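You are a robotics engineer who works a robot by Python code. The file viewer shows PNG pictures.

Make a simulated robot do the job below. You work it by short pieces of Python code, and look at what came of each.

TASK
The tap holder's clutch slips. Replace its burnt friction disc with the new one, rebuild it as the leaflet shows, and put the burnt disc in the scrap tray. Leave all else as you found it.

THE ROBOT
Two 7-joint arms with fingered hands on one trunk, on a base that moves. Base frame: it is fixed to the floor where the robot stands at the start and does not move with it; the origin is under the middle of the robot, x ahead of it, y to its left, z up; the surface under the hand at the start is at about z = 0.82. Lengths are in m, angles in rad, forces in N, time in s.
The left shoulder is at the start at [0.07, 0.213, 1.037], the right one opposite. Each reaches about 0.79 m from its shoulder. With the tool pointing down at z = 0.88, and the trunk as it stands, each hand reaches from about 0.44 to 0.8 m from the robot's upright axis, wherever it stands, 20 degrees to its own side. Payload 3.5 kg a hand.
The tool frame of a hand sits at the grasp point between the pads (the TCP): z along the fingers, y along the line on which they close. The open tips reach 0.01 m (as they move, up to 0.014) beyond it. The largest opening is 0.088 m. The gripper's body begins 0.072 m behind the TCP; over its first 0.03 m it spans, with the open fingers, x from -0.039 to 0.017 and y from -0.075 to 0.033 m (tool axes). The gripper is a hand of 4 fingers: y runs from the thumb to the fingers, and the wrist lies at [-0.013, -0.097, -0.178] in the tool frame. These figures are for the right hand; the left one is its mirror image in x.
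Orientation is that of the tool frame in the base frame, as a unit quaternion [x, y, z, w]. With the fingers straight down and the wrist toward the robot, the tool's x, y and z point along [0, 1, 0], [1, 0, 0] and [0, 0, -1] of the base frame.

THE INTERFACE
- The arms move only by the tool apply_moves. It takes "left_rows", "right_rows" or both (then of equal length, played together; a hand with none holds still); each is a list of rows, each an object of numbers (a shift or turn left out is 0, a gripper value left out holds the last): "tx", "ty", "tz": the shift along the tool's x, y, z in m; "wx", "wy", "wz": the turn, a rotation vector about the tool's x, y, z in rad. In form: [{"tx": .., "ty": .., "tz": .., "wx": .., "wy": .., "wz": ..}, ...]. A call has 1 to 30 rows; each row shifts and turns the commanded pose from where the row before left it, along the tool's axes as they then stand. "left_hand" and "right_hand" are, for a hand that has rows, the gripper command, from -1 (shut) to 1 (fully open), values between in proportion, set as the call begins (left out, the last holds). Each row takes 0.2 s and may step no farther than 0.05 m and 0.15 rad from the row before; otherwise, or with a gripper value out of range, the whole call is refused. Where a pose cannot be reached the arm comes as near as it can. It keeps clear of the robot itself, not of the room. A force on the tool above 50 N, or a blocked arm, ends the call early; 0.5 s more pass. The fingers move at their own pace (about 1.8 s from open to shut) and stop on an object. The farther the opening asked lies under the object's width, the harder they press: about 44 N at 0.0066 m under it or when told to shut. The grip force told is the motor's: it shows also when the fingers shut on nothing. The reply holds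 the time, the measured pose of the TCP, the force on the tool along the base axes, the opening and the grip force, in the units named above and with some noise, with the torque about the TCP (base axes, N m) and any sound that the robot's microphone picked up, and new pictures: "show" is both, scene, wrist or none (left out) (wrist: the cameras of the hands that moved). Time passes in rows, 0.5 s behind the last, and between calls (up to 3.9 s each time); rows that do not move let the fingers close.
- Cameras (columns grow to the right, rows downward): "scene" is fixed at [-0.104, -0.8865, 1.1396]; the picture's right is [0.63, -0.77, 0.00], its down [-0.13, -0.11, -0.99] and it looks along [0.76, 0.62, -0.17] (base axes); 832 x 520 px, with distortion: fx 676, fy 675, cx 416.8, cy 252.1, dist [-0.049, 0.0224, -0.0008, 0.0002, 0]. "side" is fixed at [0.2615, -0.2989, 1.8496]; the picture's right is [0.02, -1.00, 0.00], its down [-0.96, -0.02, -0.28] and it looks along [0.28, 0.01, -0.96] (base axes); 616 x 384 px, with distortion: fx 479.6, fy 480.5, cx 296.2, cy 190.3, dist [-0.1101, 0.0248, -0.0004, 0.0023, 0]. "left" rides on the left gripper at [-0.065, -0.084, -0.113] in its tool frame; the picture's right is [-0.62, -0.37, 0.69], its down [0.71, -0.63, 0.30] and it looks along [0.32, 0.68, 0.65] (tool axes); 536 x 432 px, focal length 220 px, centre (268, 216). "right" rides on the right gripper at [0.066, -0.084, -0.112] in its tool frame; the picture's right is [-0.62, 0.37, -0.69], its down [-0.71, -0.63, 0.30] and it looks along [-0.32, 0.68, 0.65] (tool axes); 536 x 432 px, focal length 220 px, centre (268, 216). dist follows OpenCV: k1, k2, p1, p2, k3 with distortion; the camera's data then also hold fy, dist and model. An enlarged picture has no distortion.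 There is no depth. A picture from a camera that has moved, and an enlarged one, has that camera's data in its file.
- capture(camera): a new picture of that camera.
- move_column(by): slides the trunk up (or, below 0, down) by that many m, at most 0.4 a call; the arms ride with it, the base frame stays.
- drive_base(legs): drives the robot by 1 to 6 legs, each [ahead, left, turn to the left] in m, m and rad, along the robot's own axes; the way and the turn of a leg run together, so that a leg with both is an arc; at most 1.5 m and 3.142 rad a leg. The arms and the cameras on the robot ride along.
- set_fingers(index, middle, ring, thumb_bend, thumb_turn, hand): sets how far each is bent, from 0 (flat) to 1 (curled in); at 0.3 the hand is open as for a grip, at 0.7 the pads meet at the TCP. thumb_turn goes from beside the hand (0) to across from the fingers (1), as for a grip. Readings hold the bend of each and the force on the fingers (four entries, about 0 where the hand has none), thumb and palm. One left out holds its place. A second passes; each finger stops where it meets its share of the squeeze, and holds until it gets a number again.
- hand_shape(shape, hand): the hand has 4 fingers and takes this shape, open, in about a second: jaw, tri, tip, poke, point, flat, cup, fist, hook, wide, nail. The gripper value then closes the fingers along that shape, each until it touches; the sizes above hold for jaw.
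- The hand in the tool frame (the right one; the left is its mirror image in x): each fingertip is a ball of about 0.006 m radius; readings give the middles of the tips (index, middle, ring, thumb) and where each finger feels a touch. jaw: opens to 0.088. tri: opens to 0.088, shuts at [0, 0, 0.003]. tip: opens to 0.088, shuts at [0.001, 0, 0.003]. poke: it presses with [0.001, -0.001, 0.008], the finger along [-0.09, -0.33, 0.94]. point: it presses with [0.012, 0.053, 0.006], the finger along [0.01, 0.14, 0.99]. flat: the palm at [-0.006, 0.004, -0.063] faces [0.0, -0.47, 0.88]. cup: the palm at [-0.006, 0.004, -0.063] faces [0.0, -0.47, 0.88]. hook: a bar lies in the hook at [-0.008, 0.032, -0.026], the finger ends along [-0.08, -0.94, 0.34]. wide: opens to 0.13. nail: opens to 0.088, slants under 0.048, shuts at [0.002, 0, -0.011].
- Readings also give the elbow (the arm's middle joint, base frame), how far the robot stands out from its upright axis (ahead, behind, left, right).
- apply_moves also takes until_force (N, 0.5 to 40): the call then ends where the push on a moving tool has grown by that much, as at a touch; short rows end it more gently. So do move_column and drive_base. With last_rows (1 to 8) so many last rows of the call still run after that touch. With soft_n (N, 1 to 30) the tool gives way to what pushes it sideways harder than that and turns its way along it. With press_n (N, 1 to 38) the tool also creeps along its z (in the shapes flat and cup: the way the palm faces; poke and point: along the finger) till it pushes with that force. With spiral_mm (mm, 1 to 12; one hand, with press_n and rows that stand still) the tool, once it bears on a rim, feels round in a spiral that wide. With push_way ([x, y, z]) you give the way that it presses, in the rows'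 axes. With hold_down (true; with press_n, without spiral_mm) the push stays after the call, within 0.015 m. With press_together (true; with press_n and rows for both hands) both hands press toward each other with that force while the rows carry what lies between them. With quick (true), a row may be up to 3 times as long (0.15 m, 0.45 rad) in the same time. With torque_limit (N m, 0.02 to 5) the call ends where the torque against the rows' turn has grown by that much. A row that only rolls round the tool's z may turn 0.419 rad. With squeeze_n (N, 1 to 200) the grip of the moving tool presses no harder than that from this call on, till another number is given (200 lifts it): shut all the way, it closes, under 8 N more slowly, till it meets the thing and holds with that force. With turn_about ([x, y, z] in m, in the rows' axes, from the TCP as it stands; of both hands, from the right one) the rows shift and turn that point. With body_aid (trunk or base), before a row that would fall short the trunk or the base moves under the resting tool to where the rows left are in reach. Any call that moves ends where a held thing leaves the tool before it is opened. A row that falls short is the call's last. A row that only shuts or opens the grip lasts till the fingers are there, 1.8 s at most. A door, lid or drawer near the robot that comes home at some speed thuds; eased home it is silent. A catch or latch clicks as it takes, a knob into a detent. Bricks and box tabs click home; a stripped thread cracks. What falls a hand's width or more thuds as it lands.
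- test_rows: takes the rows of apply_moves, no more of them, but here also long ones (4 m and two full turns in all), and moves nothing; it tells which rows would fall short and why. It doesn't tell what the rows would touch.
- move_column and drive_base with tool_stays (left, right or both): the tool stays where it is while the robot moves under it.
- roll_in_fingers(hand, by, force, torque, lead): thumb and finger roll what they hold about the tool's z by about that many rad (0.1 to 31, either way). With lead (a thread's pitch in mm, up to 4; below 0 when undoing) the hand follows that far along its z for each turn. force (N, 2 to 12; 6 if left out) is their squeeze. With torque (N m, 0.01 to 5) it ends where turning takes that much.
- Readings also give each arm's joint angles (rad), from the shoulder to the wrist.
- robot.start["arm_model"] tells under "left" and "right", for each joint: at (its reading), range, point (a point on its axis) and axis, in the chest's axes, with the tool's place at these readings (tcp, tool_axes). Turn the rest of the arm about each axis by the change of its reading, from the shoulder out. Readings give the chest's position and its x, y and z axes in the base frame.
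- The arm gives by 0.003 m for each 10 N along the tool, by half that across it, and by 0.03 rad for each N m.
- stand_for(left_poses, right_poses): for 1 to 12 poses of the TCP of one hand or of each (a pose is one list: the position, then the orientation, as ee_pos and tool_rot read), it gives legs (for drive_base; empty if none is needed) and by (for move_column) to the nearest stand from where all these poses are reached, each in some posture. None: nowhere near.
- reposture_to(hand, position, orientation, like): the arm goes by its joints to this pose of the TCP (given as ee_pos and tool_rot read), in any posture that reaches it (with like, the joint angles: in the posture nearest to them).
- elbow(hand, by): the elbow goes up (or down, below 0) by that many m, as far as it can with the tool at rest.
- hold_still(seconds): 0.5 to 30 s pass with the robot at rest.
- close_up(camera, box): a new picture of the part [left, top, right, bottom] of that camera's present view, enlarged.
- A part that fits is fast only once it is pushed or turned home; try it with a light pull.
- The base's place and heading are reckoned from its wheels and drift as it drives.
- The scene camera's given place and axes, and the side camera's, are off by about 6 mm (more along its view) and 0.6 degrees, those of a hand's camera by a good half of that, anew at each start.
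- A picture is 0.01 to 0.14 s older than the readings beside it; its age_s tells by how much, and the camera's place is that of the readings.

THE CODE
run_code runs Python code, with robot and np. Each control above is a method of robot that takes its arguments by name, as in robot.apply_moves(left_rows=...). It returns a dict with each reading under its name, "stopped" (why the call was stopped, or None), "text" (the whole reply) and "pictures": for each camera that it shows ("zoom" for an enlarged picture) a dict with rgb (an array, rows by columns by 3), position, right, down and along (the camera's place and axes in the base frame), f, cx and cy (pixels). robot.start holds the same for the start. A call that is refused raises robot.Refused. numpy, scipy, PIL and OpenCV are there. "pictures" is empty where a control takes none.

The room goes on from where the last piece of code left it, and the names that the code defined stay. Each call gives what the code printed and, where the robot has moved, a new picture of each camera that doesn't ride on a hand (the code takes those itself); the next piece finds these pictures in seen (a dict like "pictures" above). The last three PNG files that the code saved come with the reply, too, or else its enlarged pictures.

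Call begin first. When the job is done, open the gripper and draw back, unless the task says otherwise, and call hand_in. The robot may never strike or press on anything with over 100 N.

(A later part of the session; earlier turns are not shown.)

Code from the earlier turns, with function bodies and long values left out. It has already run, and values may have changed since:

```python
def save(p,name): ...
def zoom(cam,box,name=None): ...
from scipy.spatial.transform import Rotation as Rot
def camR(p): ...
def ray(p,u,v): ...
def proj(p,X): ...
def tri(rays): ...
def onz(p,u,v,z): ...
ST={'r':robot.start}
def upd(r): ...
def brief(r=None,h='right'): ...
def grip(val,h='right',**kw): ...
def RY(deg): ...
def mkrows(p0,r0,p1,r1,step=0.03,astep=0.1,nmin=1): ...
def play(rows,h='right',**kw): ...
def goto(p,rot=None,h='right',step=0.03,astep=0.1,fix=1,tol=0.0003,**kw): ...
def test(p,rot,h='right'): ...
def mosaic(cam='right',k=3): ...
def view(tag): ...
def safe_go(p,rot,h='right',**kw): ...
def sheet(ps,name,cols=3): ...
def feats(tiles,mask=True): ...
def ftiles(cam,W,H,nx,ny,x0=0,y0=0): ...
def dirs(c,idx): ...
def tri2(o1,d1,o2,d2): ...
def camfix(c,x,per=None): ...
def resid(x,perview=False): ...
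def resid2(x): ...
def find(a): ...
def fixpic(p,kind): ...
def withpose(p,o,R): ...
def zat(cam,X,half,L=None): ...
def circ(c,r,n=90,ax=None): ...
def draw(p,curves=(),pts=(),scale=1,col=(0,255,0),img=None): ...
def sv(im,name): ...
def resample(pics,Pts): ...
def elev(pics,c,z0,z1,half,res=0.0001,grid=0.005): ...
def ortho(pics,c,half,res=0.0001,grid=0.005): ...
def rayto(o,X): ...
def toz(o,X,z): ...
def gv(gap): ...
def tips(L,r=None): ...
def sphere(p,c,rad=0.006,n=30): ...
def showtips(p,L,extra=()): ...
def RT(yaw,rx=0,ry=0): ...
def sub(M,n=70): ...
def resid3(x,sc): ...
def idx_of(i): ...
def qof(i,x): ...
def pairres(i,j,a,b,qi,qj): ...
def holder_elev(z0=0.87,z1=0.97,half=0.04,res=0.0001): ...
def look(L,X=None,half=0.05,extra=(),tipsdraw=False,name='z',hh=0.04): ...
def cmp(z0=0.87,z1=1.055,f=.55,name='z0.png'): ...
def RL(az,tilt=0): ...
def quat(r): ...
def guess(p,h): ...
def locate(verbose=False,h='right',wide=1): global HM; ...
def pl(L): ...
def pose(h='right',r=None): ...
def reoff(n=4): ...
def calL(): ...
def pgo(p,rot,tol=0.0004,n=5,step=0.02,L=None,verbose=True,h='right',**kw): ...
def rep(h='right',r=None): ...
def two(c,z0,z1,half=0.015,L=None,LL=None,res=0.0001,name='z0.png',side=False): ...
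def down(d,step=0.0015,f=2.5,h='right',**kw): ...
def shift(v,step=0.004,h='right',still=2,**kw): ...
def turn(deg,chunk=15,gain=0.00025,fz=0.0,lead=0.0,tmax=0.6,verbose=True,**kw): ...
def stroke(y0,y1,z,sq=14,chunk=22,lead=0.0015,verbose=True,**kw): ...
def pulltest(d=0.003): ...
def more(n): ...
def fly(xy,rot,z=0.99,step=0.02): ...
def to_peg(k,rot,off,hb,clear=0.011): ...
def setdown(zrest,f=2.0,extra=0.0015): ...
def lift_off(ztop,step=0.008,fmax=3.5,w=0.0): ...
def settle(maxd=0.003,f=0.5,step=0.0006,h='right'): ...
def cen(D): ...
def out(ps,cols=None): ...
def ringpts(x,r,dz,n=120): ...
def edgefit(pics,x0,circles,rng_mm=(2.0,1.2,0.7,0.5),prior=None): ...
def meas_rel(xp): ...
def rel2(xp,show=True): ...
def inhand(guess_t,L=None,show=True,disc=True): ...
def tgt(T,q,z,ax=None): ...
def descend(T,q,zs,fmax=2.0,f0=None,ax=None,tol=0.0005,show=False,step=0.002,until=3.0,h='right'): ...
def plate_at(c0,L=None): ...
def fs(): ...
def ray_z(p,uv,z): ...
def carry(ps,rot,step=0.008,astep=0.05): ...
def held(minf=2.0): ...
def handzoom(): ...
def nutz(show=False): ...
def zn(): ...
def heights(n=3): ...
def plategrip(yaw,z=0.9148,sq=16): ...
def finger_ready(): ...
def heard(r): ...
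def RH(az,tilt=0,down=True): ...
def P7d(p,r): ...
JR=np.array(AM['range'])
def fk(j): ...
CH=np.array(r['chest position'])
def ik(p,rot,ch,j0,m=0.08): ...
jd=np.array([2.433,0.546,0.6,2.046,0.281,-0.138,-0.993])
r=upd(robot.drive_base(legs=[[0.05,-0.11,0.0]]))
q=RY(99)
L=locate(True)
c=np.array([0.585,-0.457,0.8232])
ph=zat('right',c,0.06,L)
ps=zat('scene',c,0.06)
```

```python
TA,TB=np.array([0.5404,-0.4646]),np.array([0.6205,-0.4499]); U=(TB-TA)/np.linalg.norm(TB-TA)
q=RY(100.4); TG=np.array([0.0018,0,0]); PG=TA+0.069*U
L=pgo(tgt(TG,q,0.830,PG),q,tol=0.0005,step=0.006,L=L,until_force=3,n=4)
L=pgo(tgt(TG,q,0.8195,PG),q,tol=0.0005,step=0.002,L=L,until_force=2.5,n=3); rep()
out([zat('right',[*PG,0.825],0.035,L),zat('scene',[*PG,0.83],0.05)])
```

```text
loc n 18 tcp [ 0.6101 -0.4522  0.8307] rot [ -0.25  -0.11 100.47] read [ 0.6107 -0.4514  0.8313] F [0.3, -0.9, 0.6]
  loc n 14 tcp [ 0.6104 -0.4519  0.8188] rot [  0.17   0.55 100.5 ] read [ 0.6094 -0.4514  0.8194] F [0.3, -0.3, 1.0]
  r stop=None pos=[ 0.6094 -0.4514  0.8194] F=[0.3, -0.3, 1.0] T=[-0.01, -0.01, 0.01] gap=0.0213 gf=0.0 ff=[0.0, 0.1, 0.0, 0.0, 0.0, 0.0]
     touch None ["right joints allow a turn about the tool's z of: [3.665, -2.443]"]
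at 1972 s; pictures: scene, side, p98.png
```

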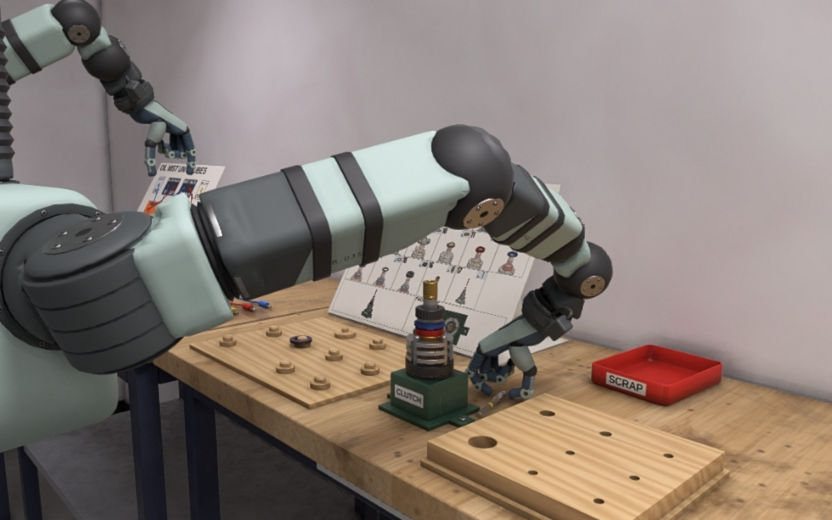

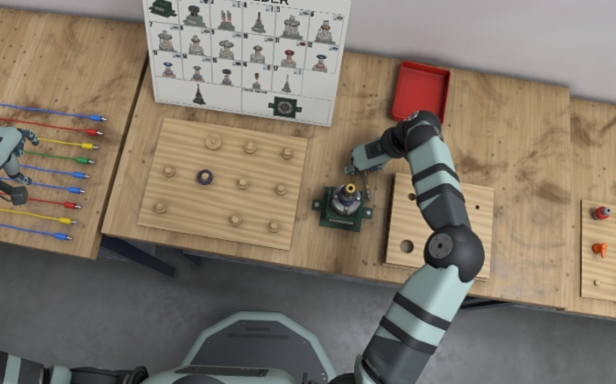

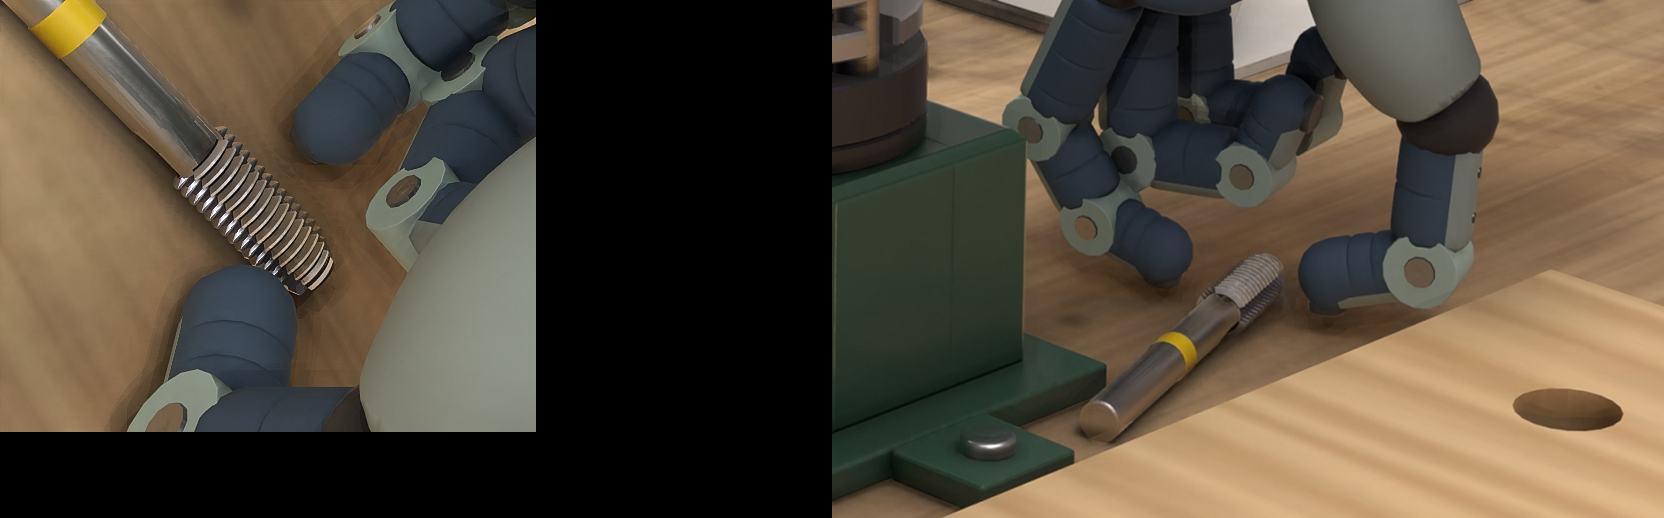

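```python
shift([0,0,0.05],step=0.008)
play([{}],squeeze_n=30); upd(robot.hand_shape(shape='tip',hand='right')); grip(gv(0.022)); upd(robot.hold_still(seconds=0.6)); fs()
TG=np.array([0.001,0,0]); PG=TA+0.070*U
L=pgo(tgt(TG,q,0.845,PG),q,tol=0.0005,step=0.006,until_force=3,n=4)
L=pgo(tgt(TG,q,0.8305,PG),q,tol=0.0005,step=0.002,L=L,until_force=2.5,n=3); rep(); fs()
out([zat('right',[*PG,0.825],0.035,L),zat('scene',[*PG,0.83],0.05)])
```

```text
[0.6, 0.93, 0.95, 0.61, 1.0] [[0.0001, 0.0171, 0.0035], [-0.0082, -0.0034, -0.0386], [-0.0213, -0.0056, -0.0456], [-0.0001, -0.0179, 0.0026]] [0.0, 0.1, 0.1, 0.0, 0.1, 0.1] 0.0214 0.2
  loc n 29 tcp [ 0.6099 -0.4514  0.8454] rot [  0.11  -0.07 100.53] read [ 0.6102 -0.4509  0.8455] F [0.5, 0.0, -0.8]
  loc n 18 tcp [ 0.6114 -0.4517  0.8303] rot [ -0.5    0.1  100.56] read [ 0.612  -0.4501  0.8304] F [0.6, -0.6, 0.9]
  r stop=None pos=[ 0.612  -0.4501  0.8304] F=[0.6, -0.6, 0.9] T=[-0.01, 0.03, 0.01] gap=0.0215 gf=0.2 ff=[0.1, 0.0, 0.0, 0.1, 0.0, 0.0]
     touch None ["right joints allow a turn about the tool's z of: [3.665, -2.443]"]
[0.6, 0.93, 0.95, 0.61, 1.0] [[0.0001, 0.0171, 0.0035], [-0.0082, -0.0034, -0.0386], [-0.0213, -0.0056, -0.0456], [-0.0001, -0.0179, 0.0026]] [0.1, 0.0, 0.0, 0.1, 0.0, 0.0] 0.0215 0.2
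at 1983 s; pictures: scene, side, p99.png
```

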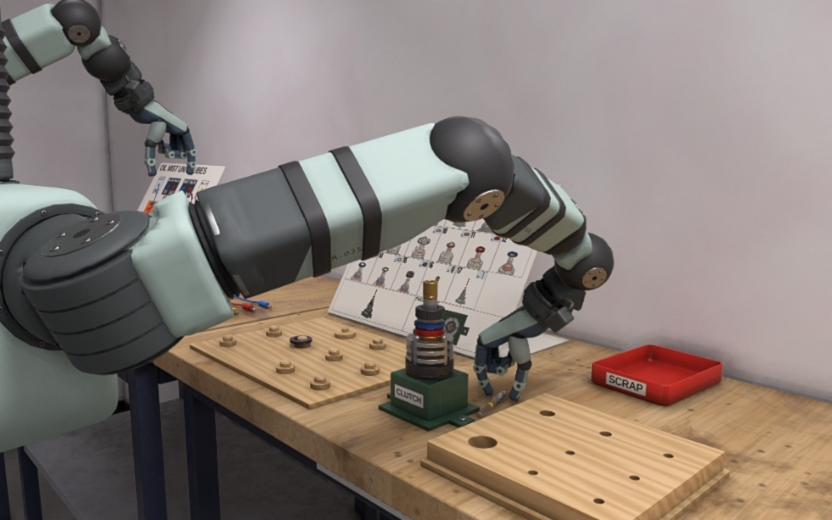

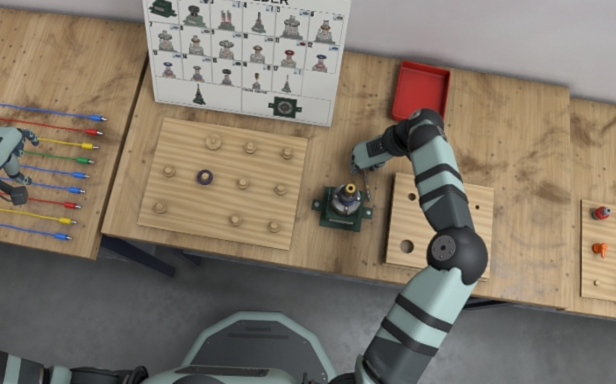

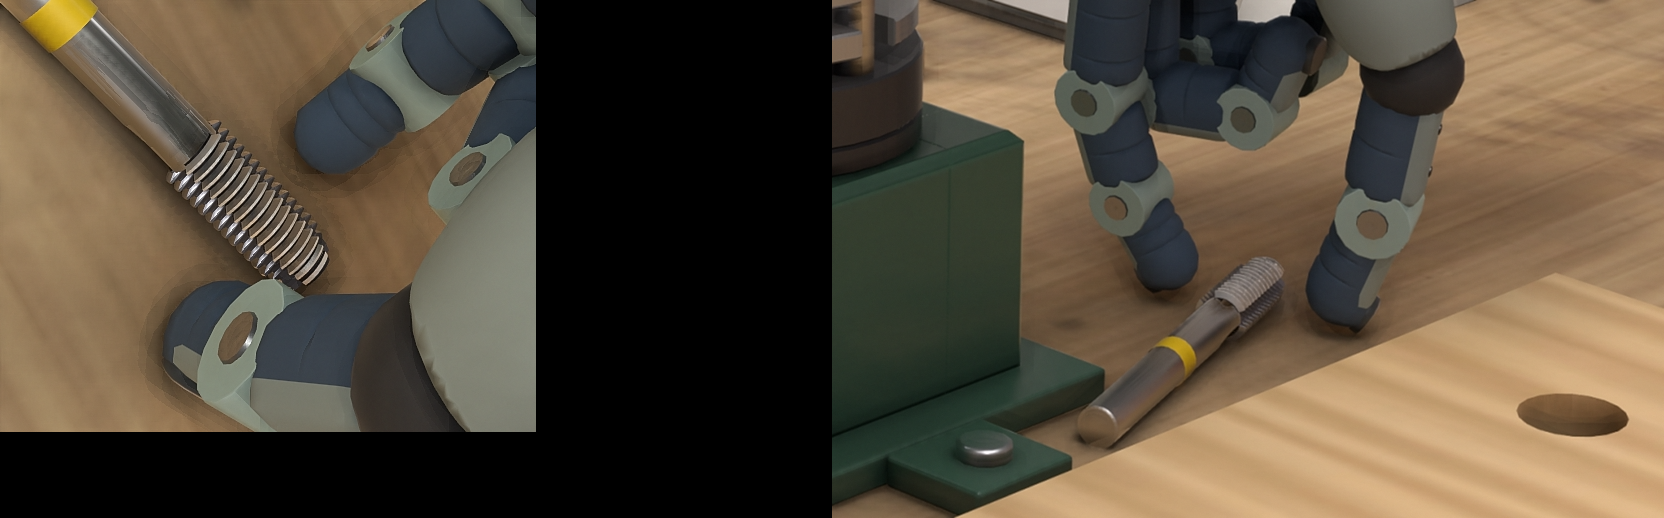

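```python
grip(gv(0.016)); 
settle(0.003,0.5,0.0006); rep()
grip(-1,squeeze_n=4); upd(robot.hold_still(seconds=1.2)); rep(); fs()
L=locate(True); ims=[zat('right',[*PG,0.825],0.035,L),zat('scene',[*(PG-0.02*U),0.835],0.06)]
shift([0,0,0.010],step=0.001); rep(); fs()
L=locate(True); ims+=[zat('right',[*PG,0.835],0.035,L),zat('scene',[*(PG-0.02*U),0.835],0.06)]
out(ims,2)
```

```text
settled after 2 steps, F [0.17, -0.37, 0.9] z 0.8308
  r stop=None pos=[ 0.6106 -0.4499  0.8308] F=[0.17, -0.37, 0.9] T=[0.05, 0.04, -0.01] gap=0.0143 gf=0.0 ff=[1.9, 0.0, 0.1, 0.0, 0.1, 0.0]
     touch [[0.0026, 0.015, 0.0093], None, None, None] ["right joints allow a turn about the tool's z of: [3.665, -2.443]"]
  r stop=None pos=[ 0.6109 -0.4503  0.8307] F=[0.11, 0.1, 1.0] T=[0.03, -0.03, 0.0] gap=0.0042 gf=4.0 ff=[5.0, 0.0, 0.0, 0.0, 3.9, 0.0]
     touch [[0.0004, 0.0041, 0.0052], None, None, [-0.0011, -0.0049, 0.0042]] []
[0.68, 0.98, 1.0, 0.67, 1.0] [[0.0006, 0.0064, 0.0034], [-0.0067, -0.003, -0.0463], [-0.0207, -0.005, -0.0529], [0.0003, -0.0101, 0.0039]] [5.0, 0.0, 0.0, 0.0, 3.9, 0.0] 0.0042 4.0
  loc n 27 tcp [ 0.6112 -0.4512  0.83  ] rot [ -0.55   0.1  100.51] read [ 0.6109 -0.4503  0.8307] F [0.11, 0.1, 1.0]
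  r stop=None pos=[ 0.6118 -0.4515  0.8405] F=[-0.19, 0.11, -0.25] T=[0.0, -0.03, -0.01] gap=0.0041 gf=4.2 ff=[3.7, 0.0, 0.0, 0.0, 3.6, 0.1]
     touch [[0.0013, 0.0026, 0.0032], None, None, [-0.0001, -0.0045, 0.0036]] ["right joints allow a turn about the tool's z of: [3.665, -2.443]"]
[0.68, 0.98, 1.0, 0.67, 1.0] [[0.0006, 0.0064, 0.0034], [-0.0067, -0.003, -0.0463], [-0.0207, -0.005, -0.0529], [0.0004, -0.0099, 0.002]] [3.7, 0.0, 0.0, 0.0, 3.6, 0.1] 0.0041 4.2
  loc n 25 tcp [ 0.6108 -0.4513  0.8399] rot [ -0.57   0.13 100.55] read [ 0.6118 -0.4515  0.8405] F [-0.19, 0.11, -0.25]
at 1993 s; pictures: scene, side, p100.png
```

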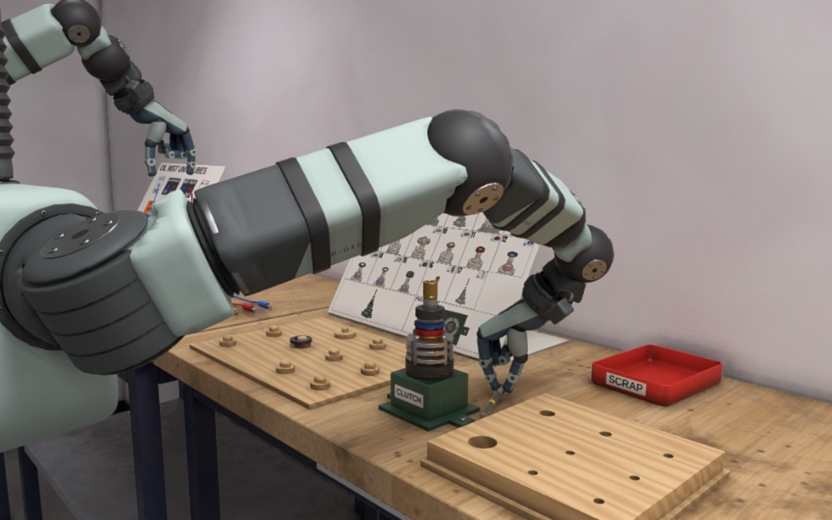

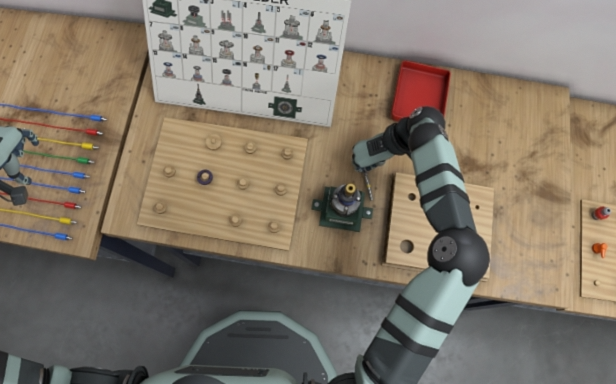

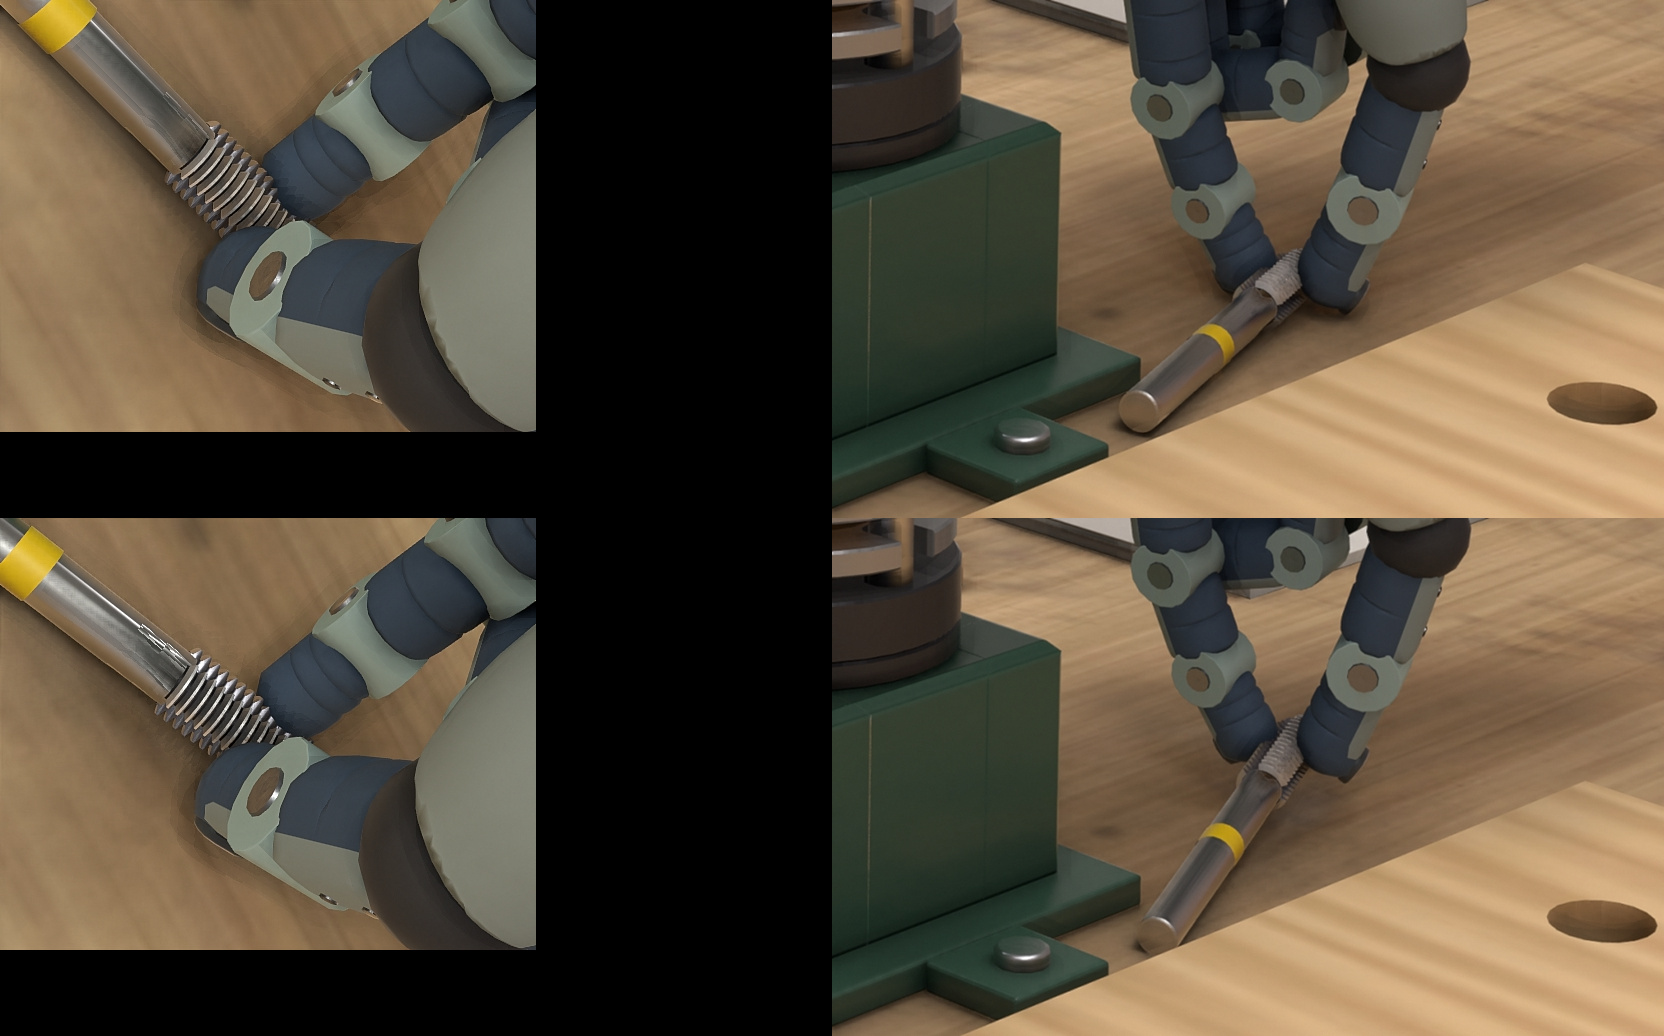

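```python
ims=[]
for k in range(4):
    r=shift([0,-0.0015,0.012],step=0.002,still=3); ok=held(); L=locate()
    ims.append(zat('scene',[0.595,-0.458,0.855],0.085))
    if not ok: break
ims.append(handzoom())
out(ims,3)
```

```text
STOP: stopped in row 5 (right hand): the held thing left the tool; the commanded pose is now the measured one
   at [ 0.6108 -0.453   0.8446] ff [0.1, 0.0, 0.1, 0.0, 0.0, 0.0] touch None []
at 1994 s; pictures: scene, side, p101.png
```

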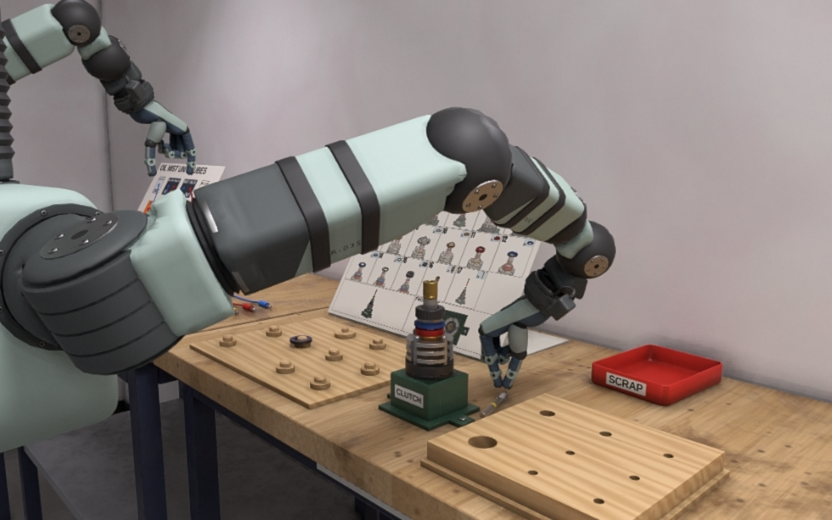

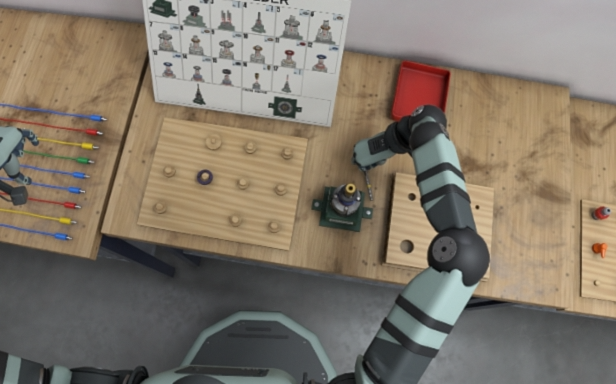

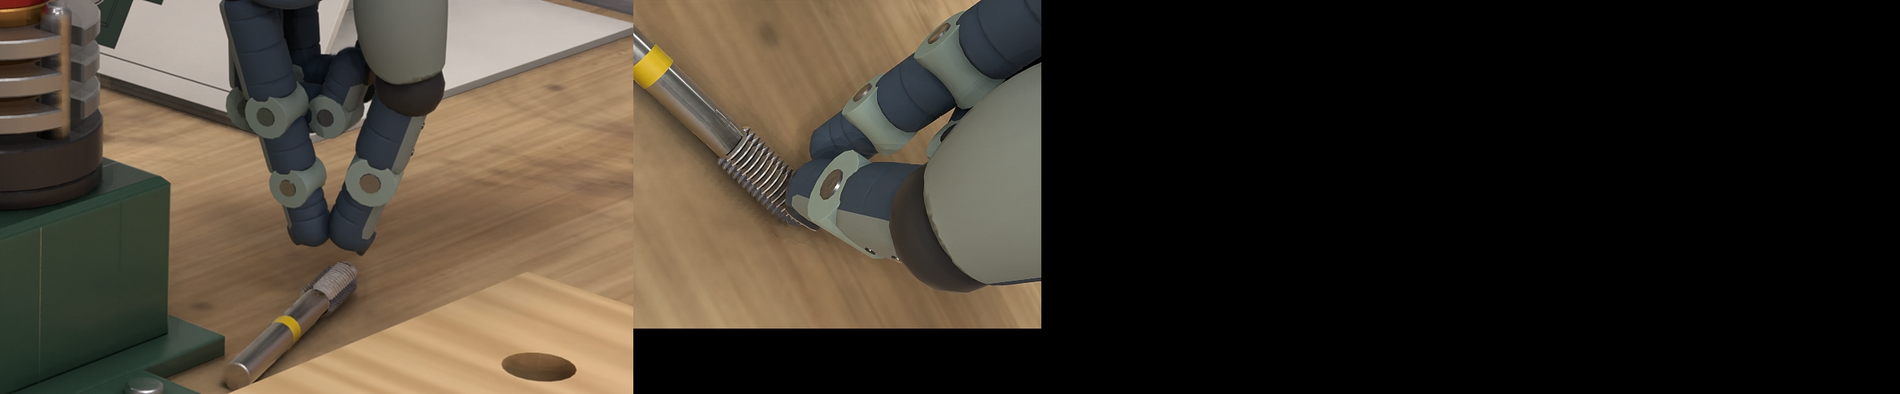

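```python
shift([0,0,0.035],step=0.008)
play([{}],squeeze_n=30); upd(robot.hand_shape(shape='nail',hand='right')); grip(gv(0.020)); upd(robot.hold_still(seconds=0.6)); fs()
goto([0.612,-0.458,0.865],q,fix=0,step=0.01)
L=locate(True); c=np.array([0.585,-0.457,0.8228])
ph=zat('right',c,0.06,L); ps=zat('scene',c,0.06)
out([ortho([ph],c,0.05,res=0.000125,grid=0.01),ortho([ps],c,0.05,res=0.000125,grid=0.01)])
```

```text
[0.71, 0.93, 0.95, 0.5, 1.0] [[0.0021, 0.0157, -0.0113], [-0.0069, -0.0036, -0.0388], [-0.0215, -0.0058, -0.0463], [0.0021, -0.0168, -0.0121]] [0.1, 0.1, 0.0, 0.0, 0.1, 0.1] 0.0208 0.0
  loc n 45 tcp [ 0.6137 -0.4566  0.8652] rot [  0.2   -0.09 100.12] read [ 0.6143 -0.4548  0.8659] F [-0.6, 0.4, -0.1]
at 2002 s; pictures: scene, side, p102.png
```

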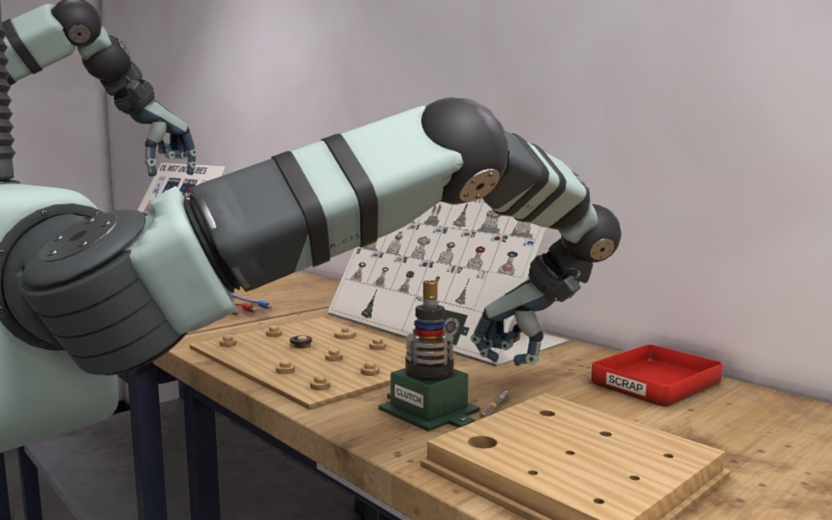

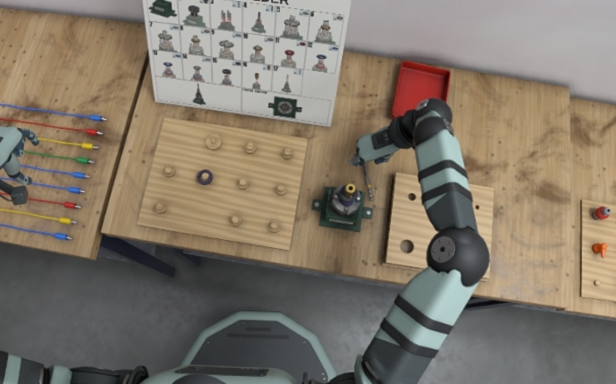

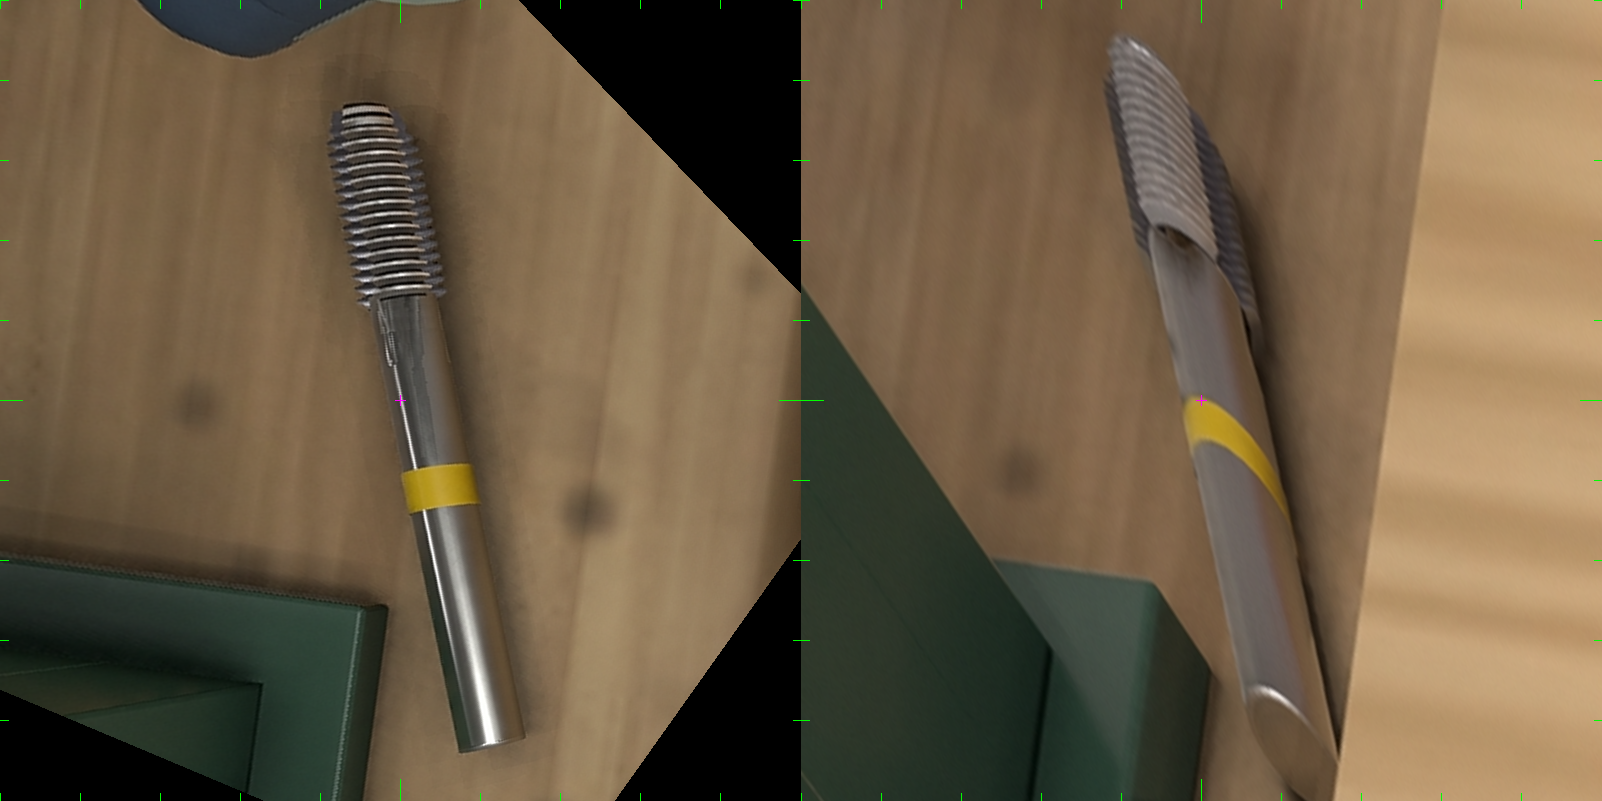

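```python
TA,TB=np.array([0.5418,-0.4685]),np.array([0.6218,-0.4528]); U=(TB-TA)/np.linalg.norm(TB-TA)
q=RY(101.1); TG=np.array([0.002,-0.0004,0]); PG=TA+0.043*U
goto(tgt(TG,q,0.86,PG),q,fix=0,step=0.01,until_force=3)
L=pgo(tgt(TG,q,0.830,PG),q,tol=0.0005,step=0.005,until_force=3,n=3)
L=pgo(tgt(TG,q,0.8185,PG),q,tol=0.0005,step=0.002,L=L,until_force=2.5,n=3); rep()
ims=[zat('scene',[*PG,0.83],0.05)]
r=play([{}]*4,press_n=3); rep()
r=play([{}]*8,right_hand=-1,squeeze_n=5,press_n=3); rep(); fs()
ims.append(zat('scene',[*PG,0.83],0.05)); ims.append(handzoom())
shift([0,0,0.007],step=0.002,still=4); rep(); fs()
ims.append(zat('scene',[*PG,0.83],0.05))
out(ims,2)
```

```text
loc n 21 tcp [ 0.5855 -0.46    0.8302] rot [ -0.52   0.23 100.79] read [ 0.5857 -0.4586  0.8312] F [0.8, -0.1, 0.1]
  loc n 12 tcp [ 0.5844 -0.4596  0.8181] rot [  0.3    0.12 101.24] read [ 0.5858 -0.4601  0.8183] F [0.4, -0.1, 0.3]
  r stop=None pos=[ 0.5858 -0.4601  0.8183] F=[0.4, -0.1, 0.3] T=[-0.01, 0.03, 0.03] gap=0.0208 gf=0.1 ff=[0.0, 0.1, 0.0, 0.1, 0.1, 0.0]
     touch None ["right joints allow a turn about the tool's z of: [5.934, -2.269]"]
  r stop=None pos=[ 0.5855 -0.4587  0.8154] F=[-0.32, 0.05, 0.76] T=[0.05, 0.01, 0.02] gap=0.0208 gf=0.1 ff=[2.6, 0.0, 0.0, 0.1, 0.0, 0.0]
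     touch [[0.0047, 0.0114, -0.0056], None, None, None] ["right joints allow a turn about the tool's z of: [5.934, -2.269]"]
  r stop=None pos=[ 0.5855 -0.4589  0.8154] F=[0.41, 0.85, 3.01] T=[0.02, 0.04, -0.04] gap=0.0031 gf=5.0 ff=[6.2, 0.0, 0.0, 0.1, 3.9, 0.1]
     touch [[0.0049, 0.0049, -0.0094], None, None, [0.0018, -0.0059, -0.0103]] ["right joints allow a turn about the tool's z of: [5.934, -2.269]"]
[0.75, 1.0, 1.0, 0.5, 1.0] [[0.004, 0.0051, -0.0108], [-0.0065, -0.0034, -0.0482], [-0.0209, -0.0062, -0.0523], [0.0019, -0.0097, -0.0115]] [6.2, 0.0, 0.0, 0.1, 3.9, 0.1] 0.0031 5.0
  r stop=None pos=[ 0.5855 -0.4593  0.8204] F=[0.39, 0.06, -0.57] T=[0.05, 0.04, 0.02] gap=0.0027 gf=4.8 ff=[4.0, 0.0, 0.0, 0.0, 3.6, 0.0]
     touch [[0.0038, 0.0006, -0.0103], None, None, [0.0021, -0.0057, -0.0098]] ["right joints allow a turn about the tool's z of: [5.934, -2.269]"]
[0.75, 1.0, 1.0, 0.5, 1.0] [[0.0029, 0.0048, -0.0107], [-0.0065, -0.0034, -0.0482], [-0.0208, -0.0033, -0.054], [0.0019, -0.0097, -0.0115]] [4.0, 0.0, 0.0, 0.0, 3.6, 0.0] 0.0027 4.8
at 2015 s; pictures: scene, side, p103.png
```

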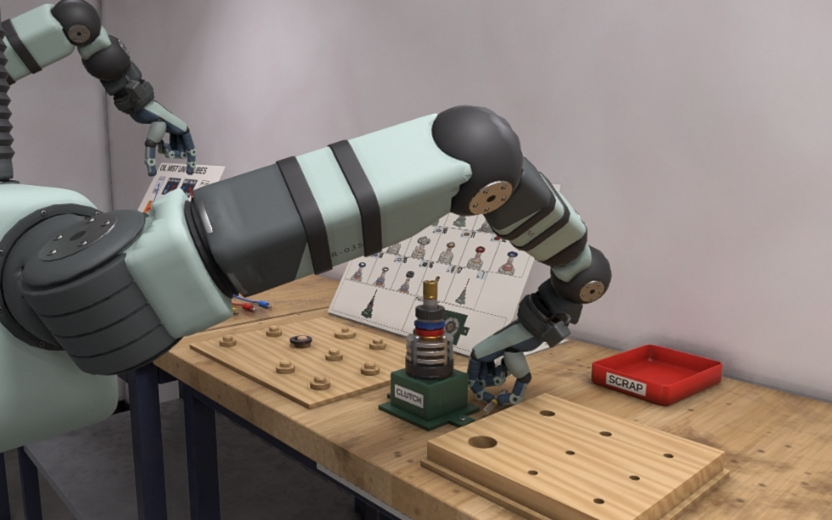

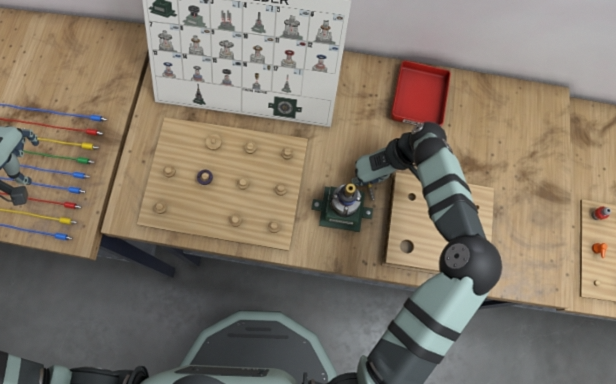

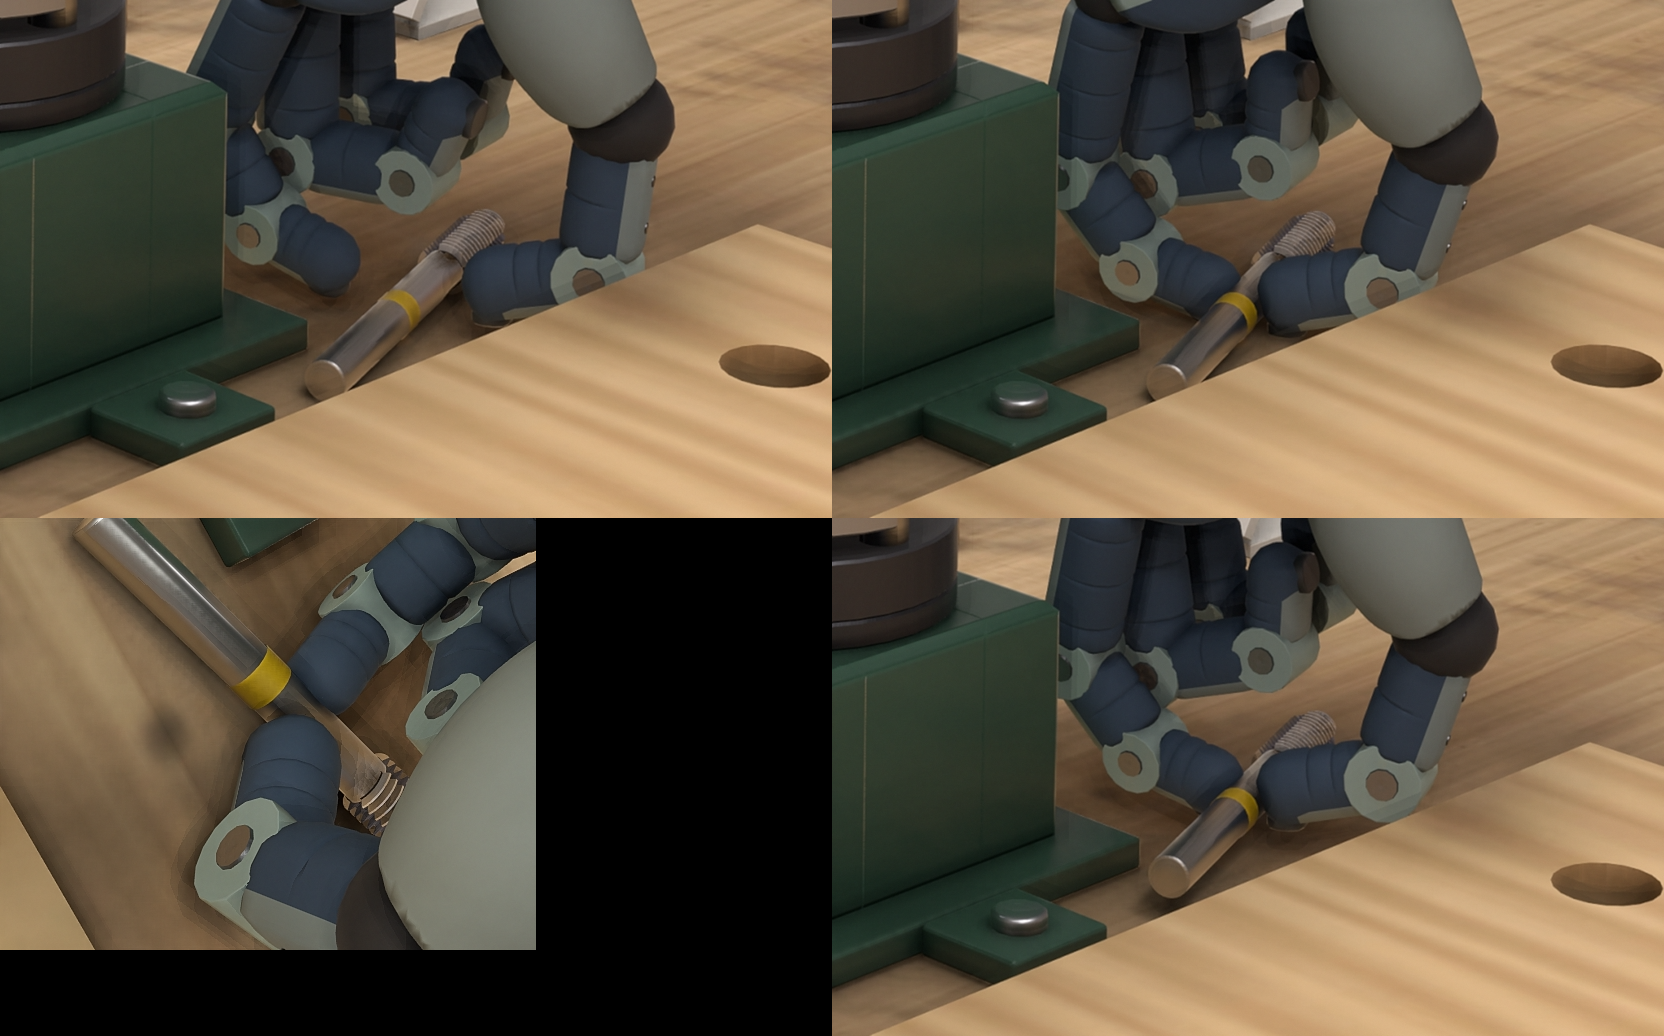

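```python
NIM=[handzoom()]; good=True; FFS=[]; t0=ST['r']['time']
shift([0.025,0.0,0.002],step=0.004); good=held()
for k in range(6):
    for v in ([0.01,0.008,0.008],[-0.01,-0.008,-0.008]):
        if not good: break
        r=shift(v,step=0.006,still=3); FFS.append(r['right_finger forces']); good=(not r['stopped']) and r['right_finger forces'][4]>2
held(); fs(); print(good,ST['r']['time']-t0,np.array(FFS)[:,[0,4]].T)
NIM.append(handzoom()); out(NIM)
```

```text
at [ 0.6108 -0.4597  0.8216] ff [3.8, 0.0, 0.1, 0.0, 3.8, 0.0] touch [[2.0, 1.0, -9.7], None, None, [2.9, -6.0, -9.5]] []
   at [ 0.6104 -0.4592  0.8243] ff [3.9, 0.0, 0.0, 0.0, 3.7, 0.0] touch [[2.3, 1.7, -9.1], None, None, [2.1, -6.0, -9.0]] []
[0.75, 1.0, 1.0, 0.5, 1.0] [[0.0029, 0.0052, -0.0099], [-0.0063, -0.0024, -0.0476], [-0.0208, -0.0033, -0.054], [0.0021, -0.0096, -0.011]] [3.9, 0.0, 0.0, 0.0, 3.7, 0.0] 0.0012 5.0
True 18.200000000000045 [[3.8 3.8 3.9 3.9 4.  4.5 4.5 3.9 3.9 3.9 3.9 3.9]
 [3.7 3.8 3.7 3.7 3.7 4.3 4.4 3.7 3.7 3.8 3.6 3.7]]
at 2033 s; pictures: scene, side, p104.png
```

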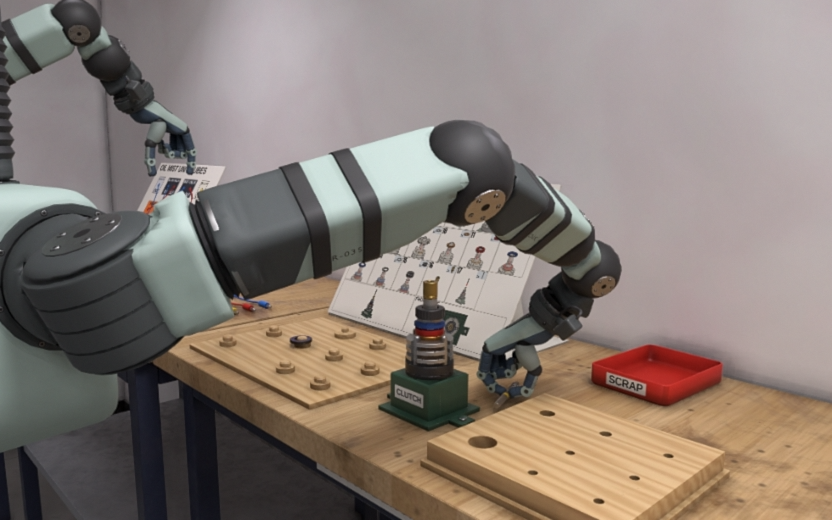

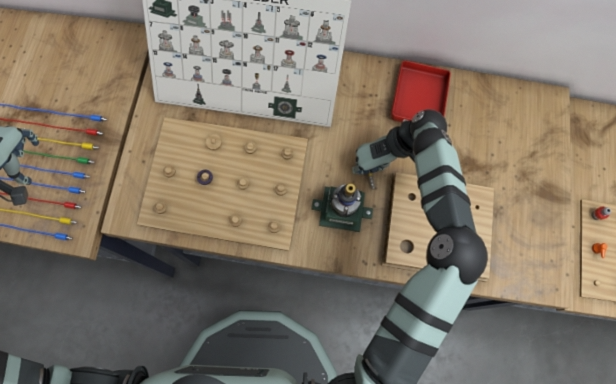

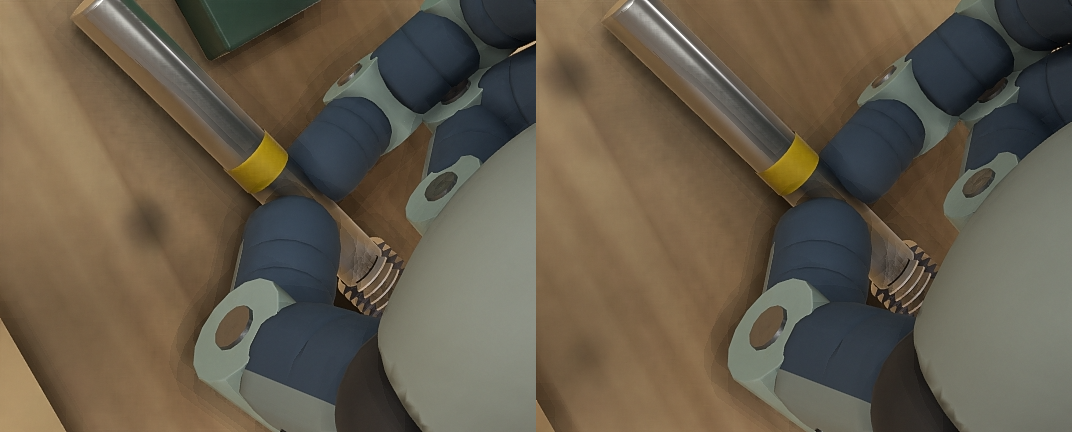

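```python
import inspect
p,q=pose()
ok=carry([[0.61,-0.459,0.86],[0.612,-0.459,0.90]],q,step=0.008)
fs()
ch=np.array(ST['r']['chest position']); j=np.array(ST['r']['right_joint angles'])
for az in (11,25,40):
    print(az,test([0.612,-0.459,0.95],RH(az)))
print(JR)
```

```text
at [ 0.6092 -0.4581  0.8572] ff [3.9, 0.1, 0.0, 0.1, 3.7, 0.0] touch [[2.8, 1.5, -9.4], None, None, [1.8, -6.0, -9.3]] []
   at [ 0.6118 -0.4597  0.8979] ff [3.8, 0.0, 0.0, 0.0, 3.7, 0.0] touch [[3.4, 0.9, -8.8], None, None, [1.7, -5.7, -9.1]] []
[0.75, 1.0, 1.0, 0.5, 1.0] [[0.0029, 0.0052, -0.0099], [-0.0063, -0.0024, -0.0476], [-0.0208, -0.0033, -0.054], [0.0021, -0.0096, -0.011]] [3.8, 0.0, 0.0, 0.0, 3.7, 0.0] 0.0012 5.1
11 every row is in reach
right fingertips at the last pose, as now bent (base frame): [[0.6, -0.456, 0.95], [0.564, -0.47, 0.96], [0.558, -0.473, 0.974], [0.602, -0.471, 0.951]]
25 every row is in reach
right fingertips at the last pose, as now bent (base frame): [[0.6, -0.459, 0.95], [0.568, -0.481, 0.96], [0.563, -0.486, 0.974], [0.605, -0.473, 0.951]]
40 every row is in reach
right fingertips at the last pose, as now bent (base frame): [[0.6, -0.462, 0.95], [0.575, -0.492, 0.96], [0.572, -0.497, 0.974], [0.609, -0.474, 0.951]]
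[[-1.1519  2.9671]
 [-0.4014  2.5656]
 [-2.5656  2.5656]
 [ 0.0349  2.5133]
 [-1.4661  1.4661]
 [-2.0071  2.0071]
 [-3.002   3.002 ]]
at 2037 s; pictures: scene, side
```

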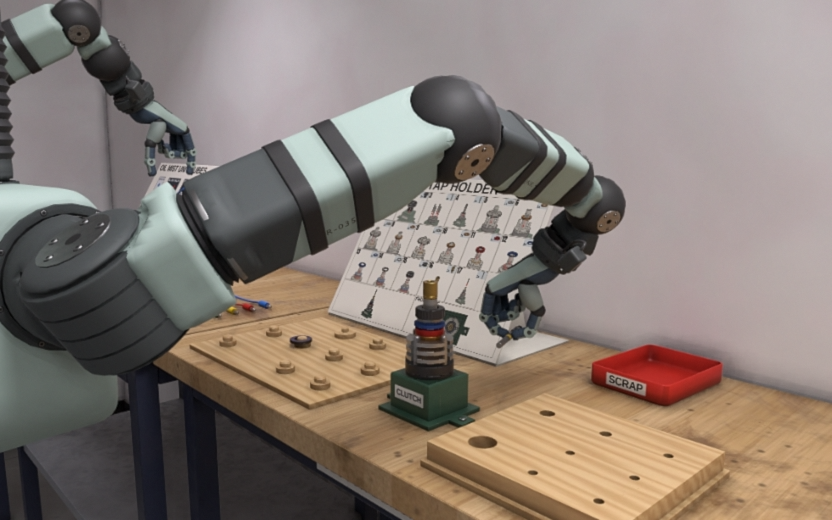

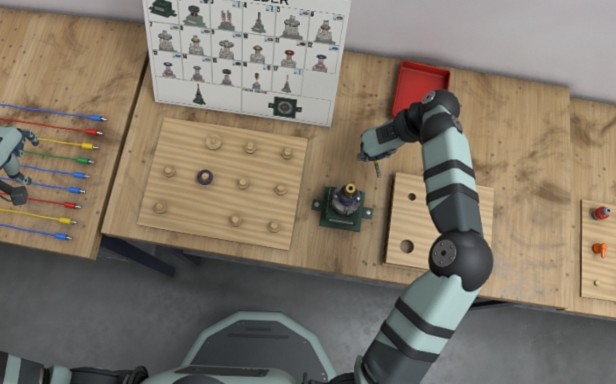

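```python
ok=carry([[0.615,-0.465,0.96]],q,step=0.008)
from scipy.spatial.transform import Slerp
sl=Slerp([0,1],Rot.concatenate([q,RH(35)]))
j=np.array(ST['r']['right_joint angles']); ch=np.array(ST['r']['chest position'])
for t in np.linspace(0,1,6):
    j,e=ik(np.array([0.615,-0.465,0.96]),sl(t),ch,j); pts=fk(j)[2]
    print(round(t,2),j.round(2),round(e,3),'elbow',(pts[3]+ch).round(3),'wrist',(pts[5]+ch).round(3))
a=handzoom()
ok=ok and carry([[0.615,-0.465,0.96]],sl(0.25),astep=0.04)
ok=ok and carry([[0.615,-0.465,0.96]],sl(0.5),astep=0.04)
fs(); b=handzoom(); out([a,b])
```

```text
at [ 0.616  -0.4643  0.9632] ff [4.6, 0.0, 0.0, 0.0, 4.5, 0.1] touch [[2.5, 1.2, -9.1], None, None, [1.0, -5.6, -9.6]] []
0.0 [ 2.2   0.48  0.45  0.91  0.41 -1.55 -2.22] 0.0 elbow [ 0.36  -0.524  1.177] wrist [ 0.646 -0.558  1.138]
0.2 [ 2.33  0.71  0.53  1.22  0.32 -1.26 -2.34] 0.0 elbow [ 0.315 -0.582  1.181] wrist [ 0.602 -0.579  1.127]
0.4 [ 2.38  0.92  0.55  1.42  0.19 -1.07 -2.49] 0.0 elbow [ 0.278 -0.626  1.161] wrist [ 0.565 -0.6    1.103]
0.6 [ 2.36  1.1   0.57  1.53  0.01 -0.97 -2.68] 0.0 elbow [ 0.251 -0.655  1.127] wrist [ 0.538 -0.62   1.066]
0.8 [ 2.19  1.21  0.65  1.55 -0.26 -0.96 -2.84] 0.0 elbow [ 0.241 -0.67   1.09 ] wrist [ 0.524 -0.636  1.021]
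1.0 [ 1.8   1.22  0.88  1.44 -0.68 -1.01 -2.88] 0.0 elbow [ 0.254 -0.669  1.05 ] wrist [ 0.525 -0.646  0.973]
   at [ 0.6141 -0.4663  0.9608] ff [4.6, 0.0, 0.0, 0.1, 4.5, 0.0] touch [[1.5, 0.5, -8.8], None, None, [2.3, -5.5, -9.6]] []
   at [ 0.6145 -0.4661  0.9597] ff [4.0, 0.0, 0.0, 0.0, 3.7, 0.0] touch [[2.5, 0.4, -9.5], None, None, [2.0, -4.3, -9.7]] []
[0.75, 1.0, 1.0, 0.5, 1.0] [[0.0034, 0.0044, -0.0101], [-0.0063, -0.0024, -0.0476], [-0.0208, -0.0033, -0.054], [0.0021, -0.0096, -0.011]] [4.0, 0.0, 0.0, 0.0, 3.7, 0.0] 0.0012 5.2
at 2044 s; pictures: scene, side, p105.png
```

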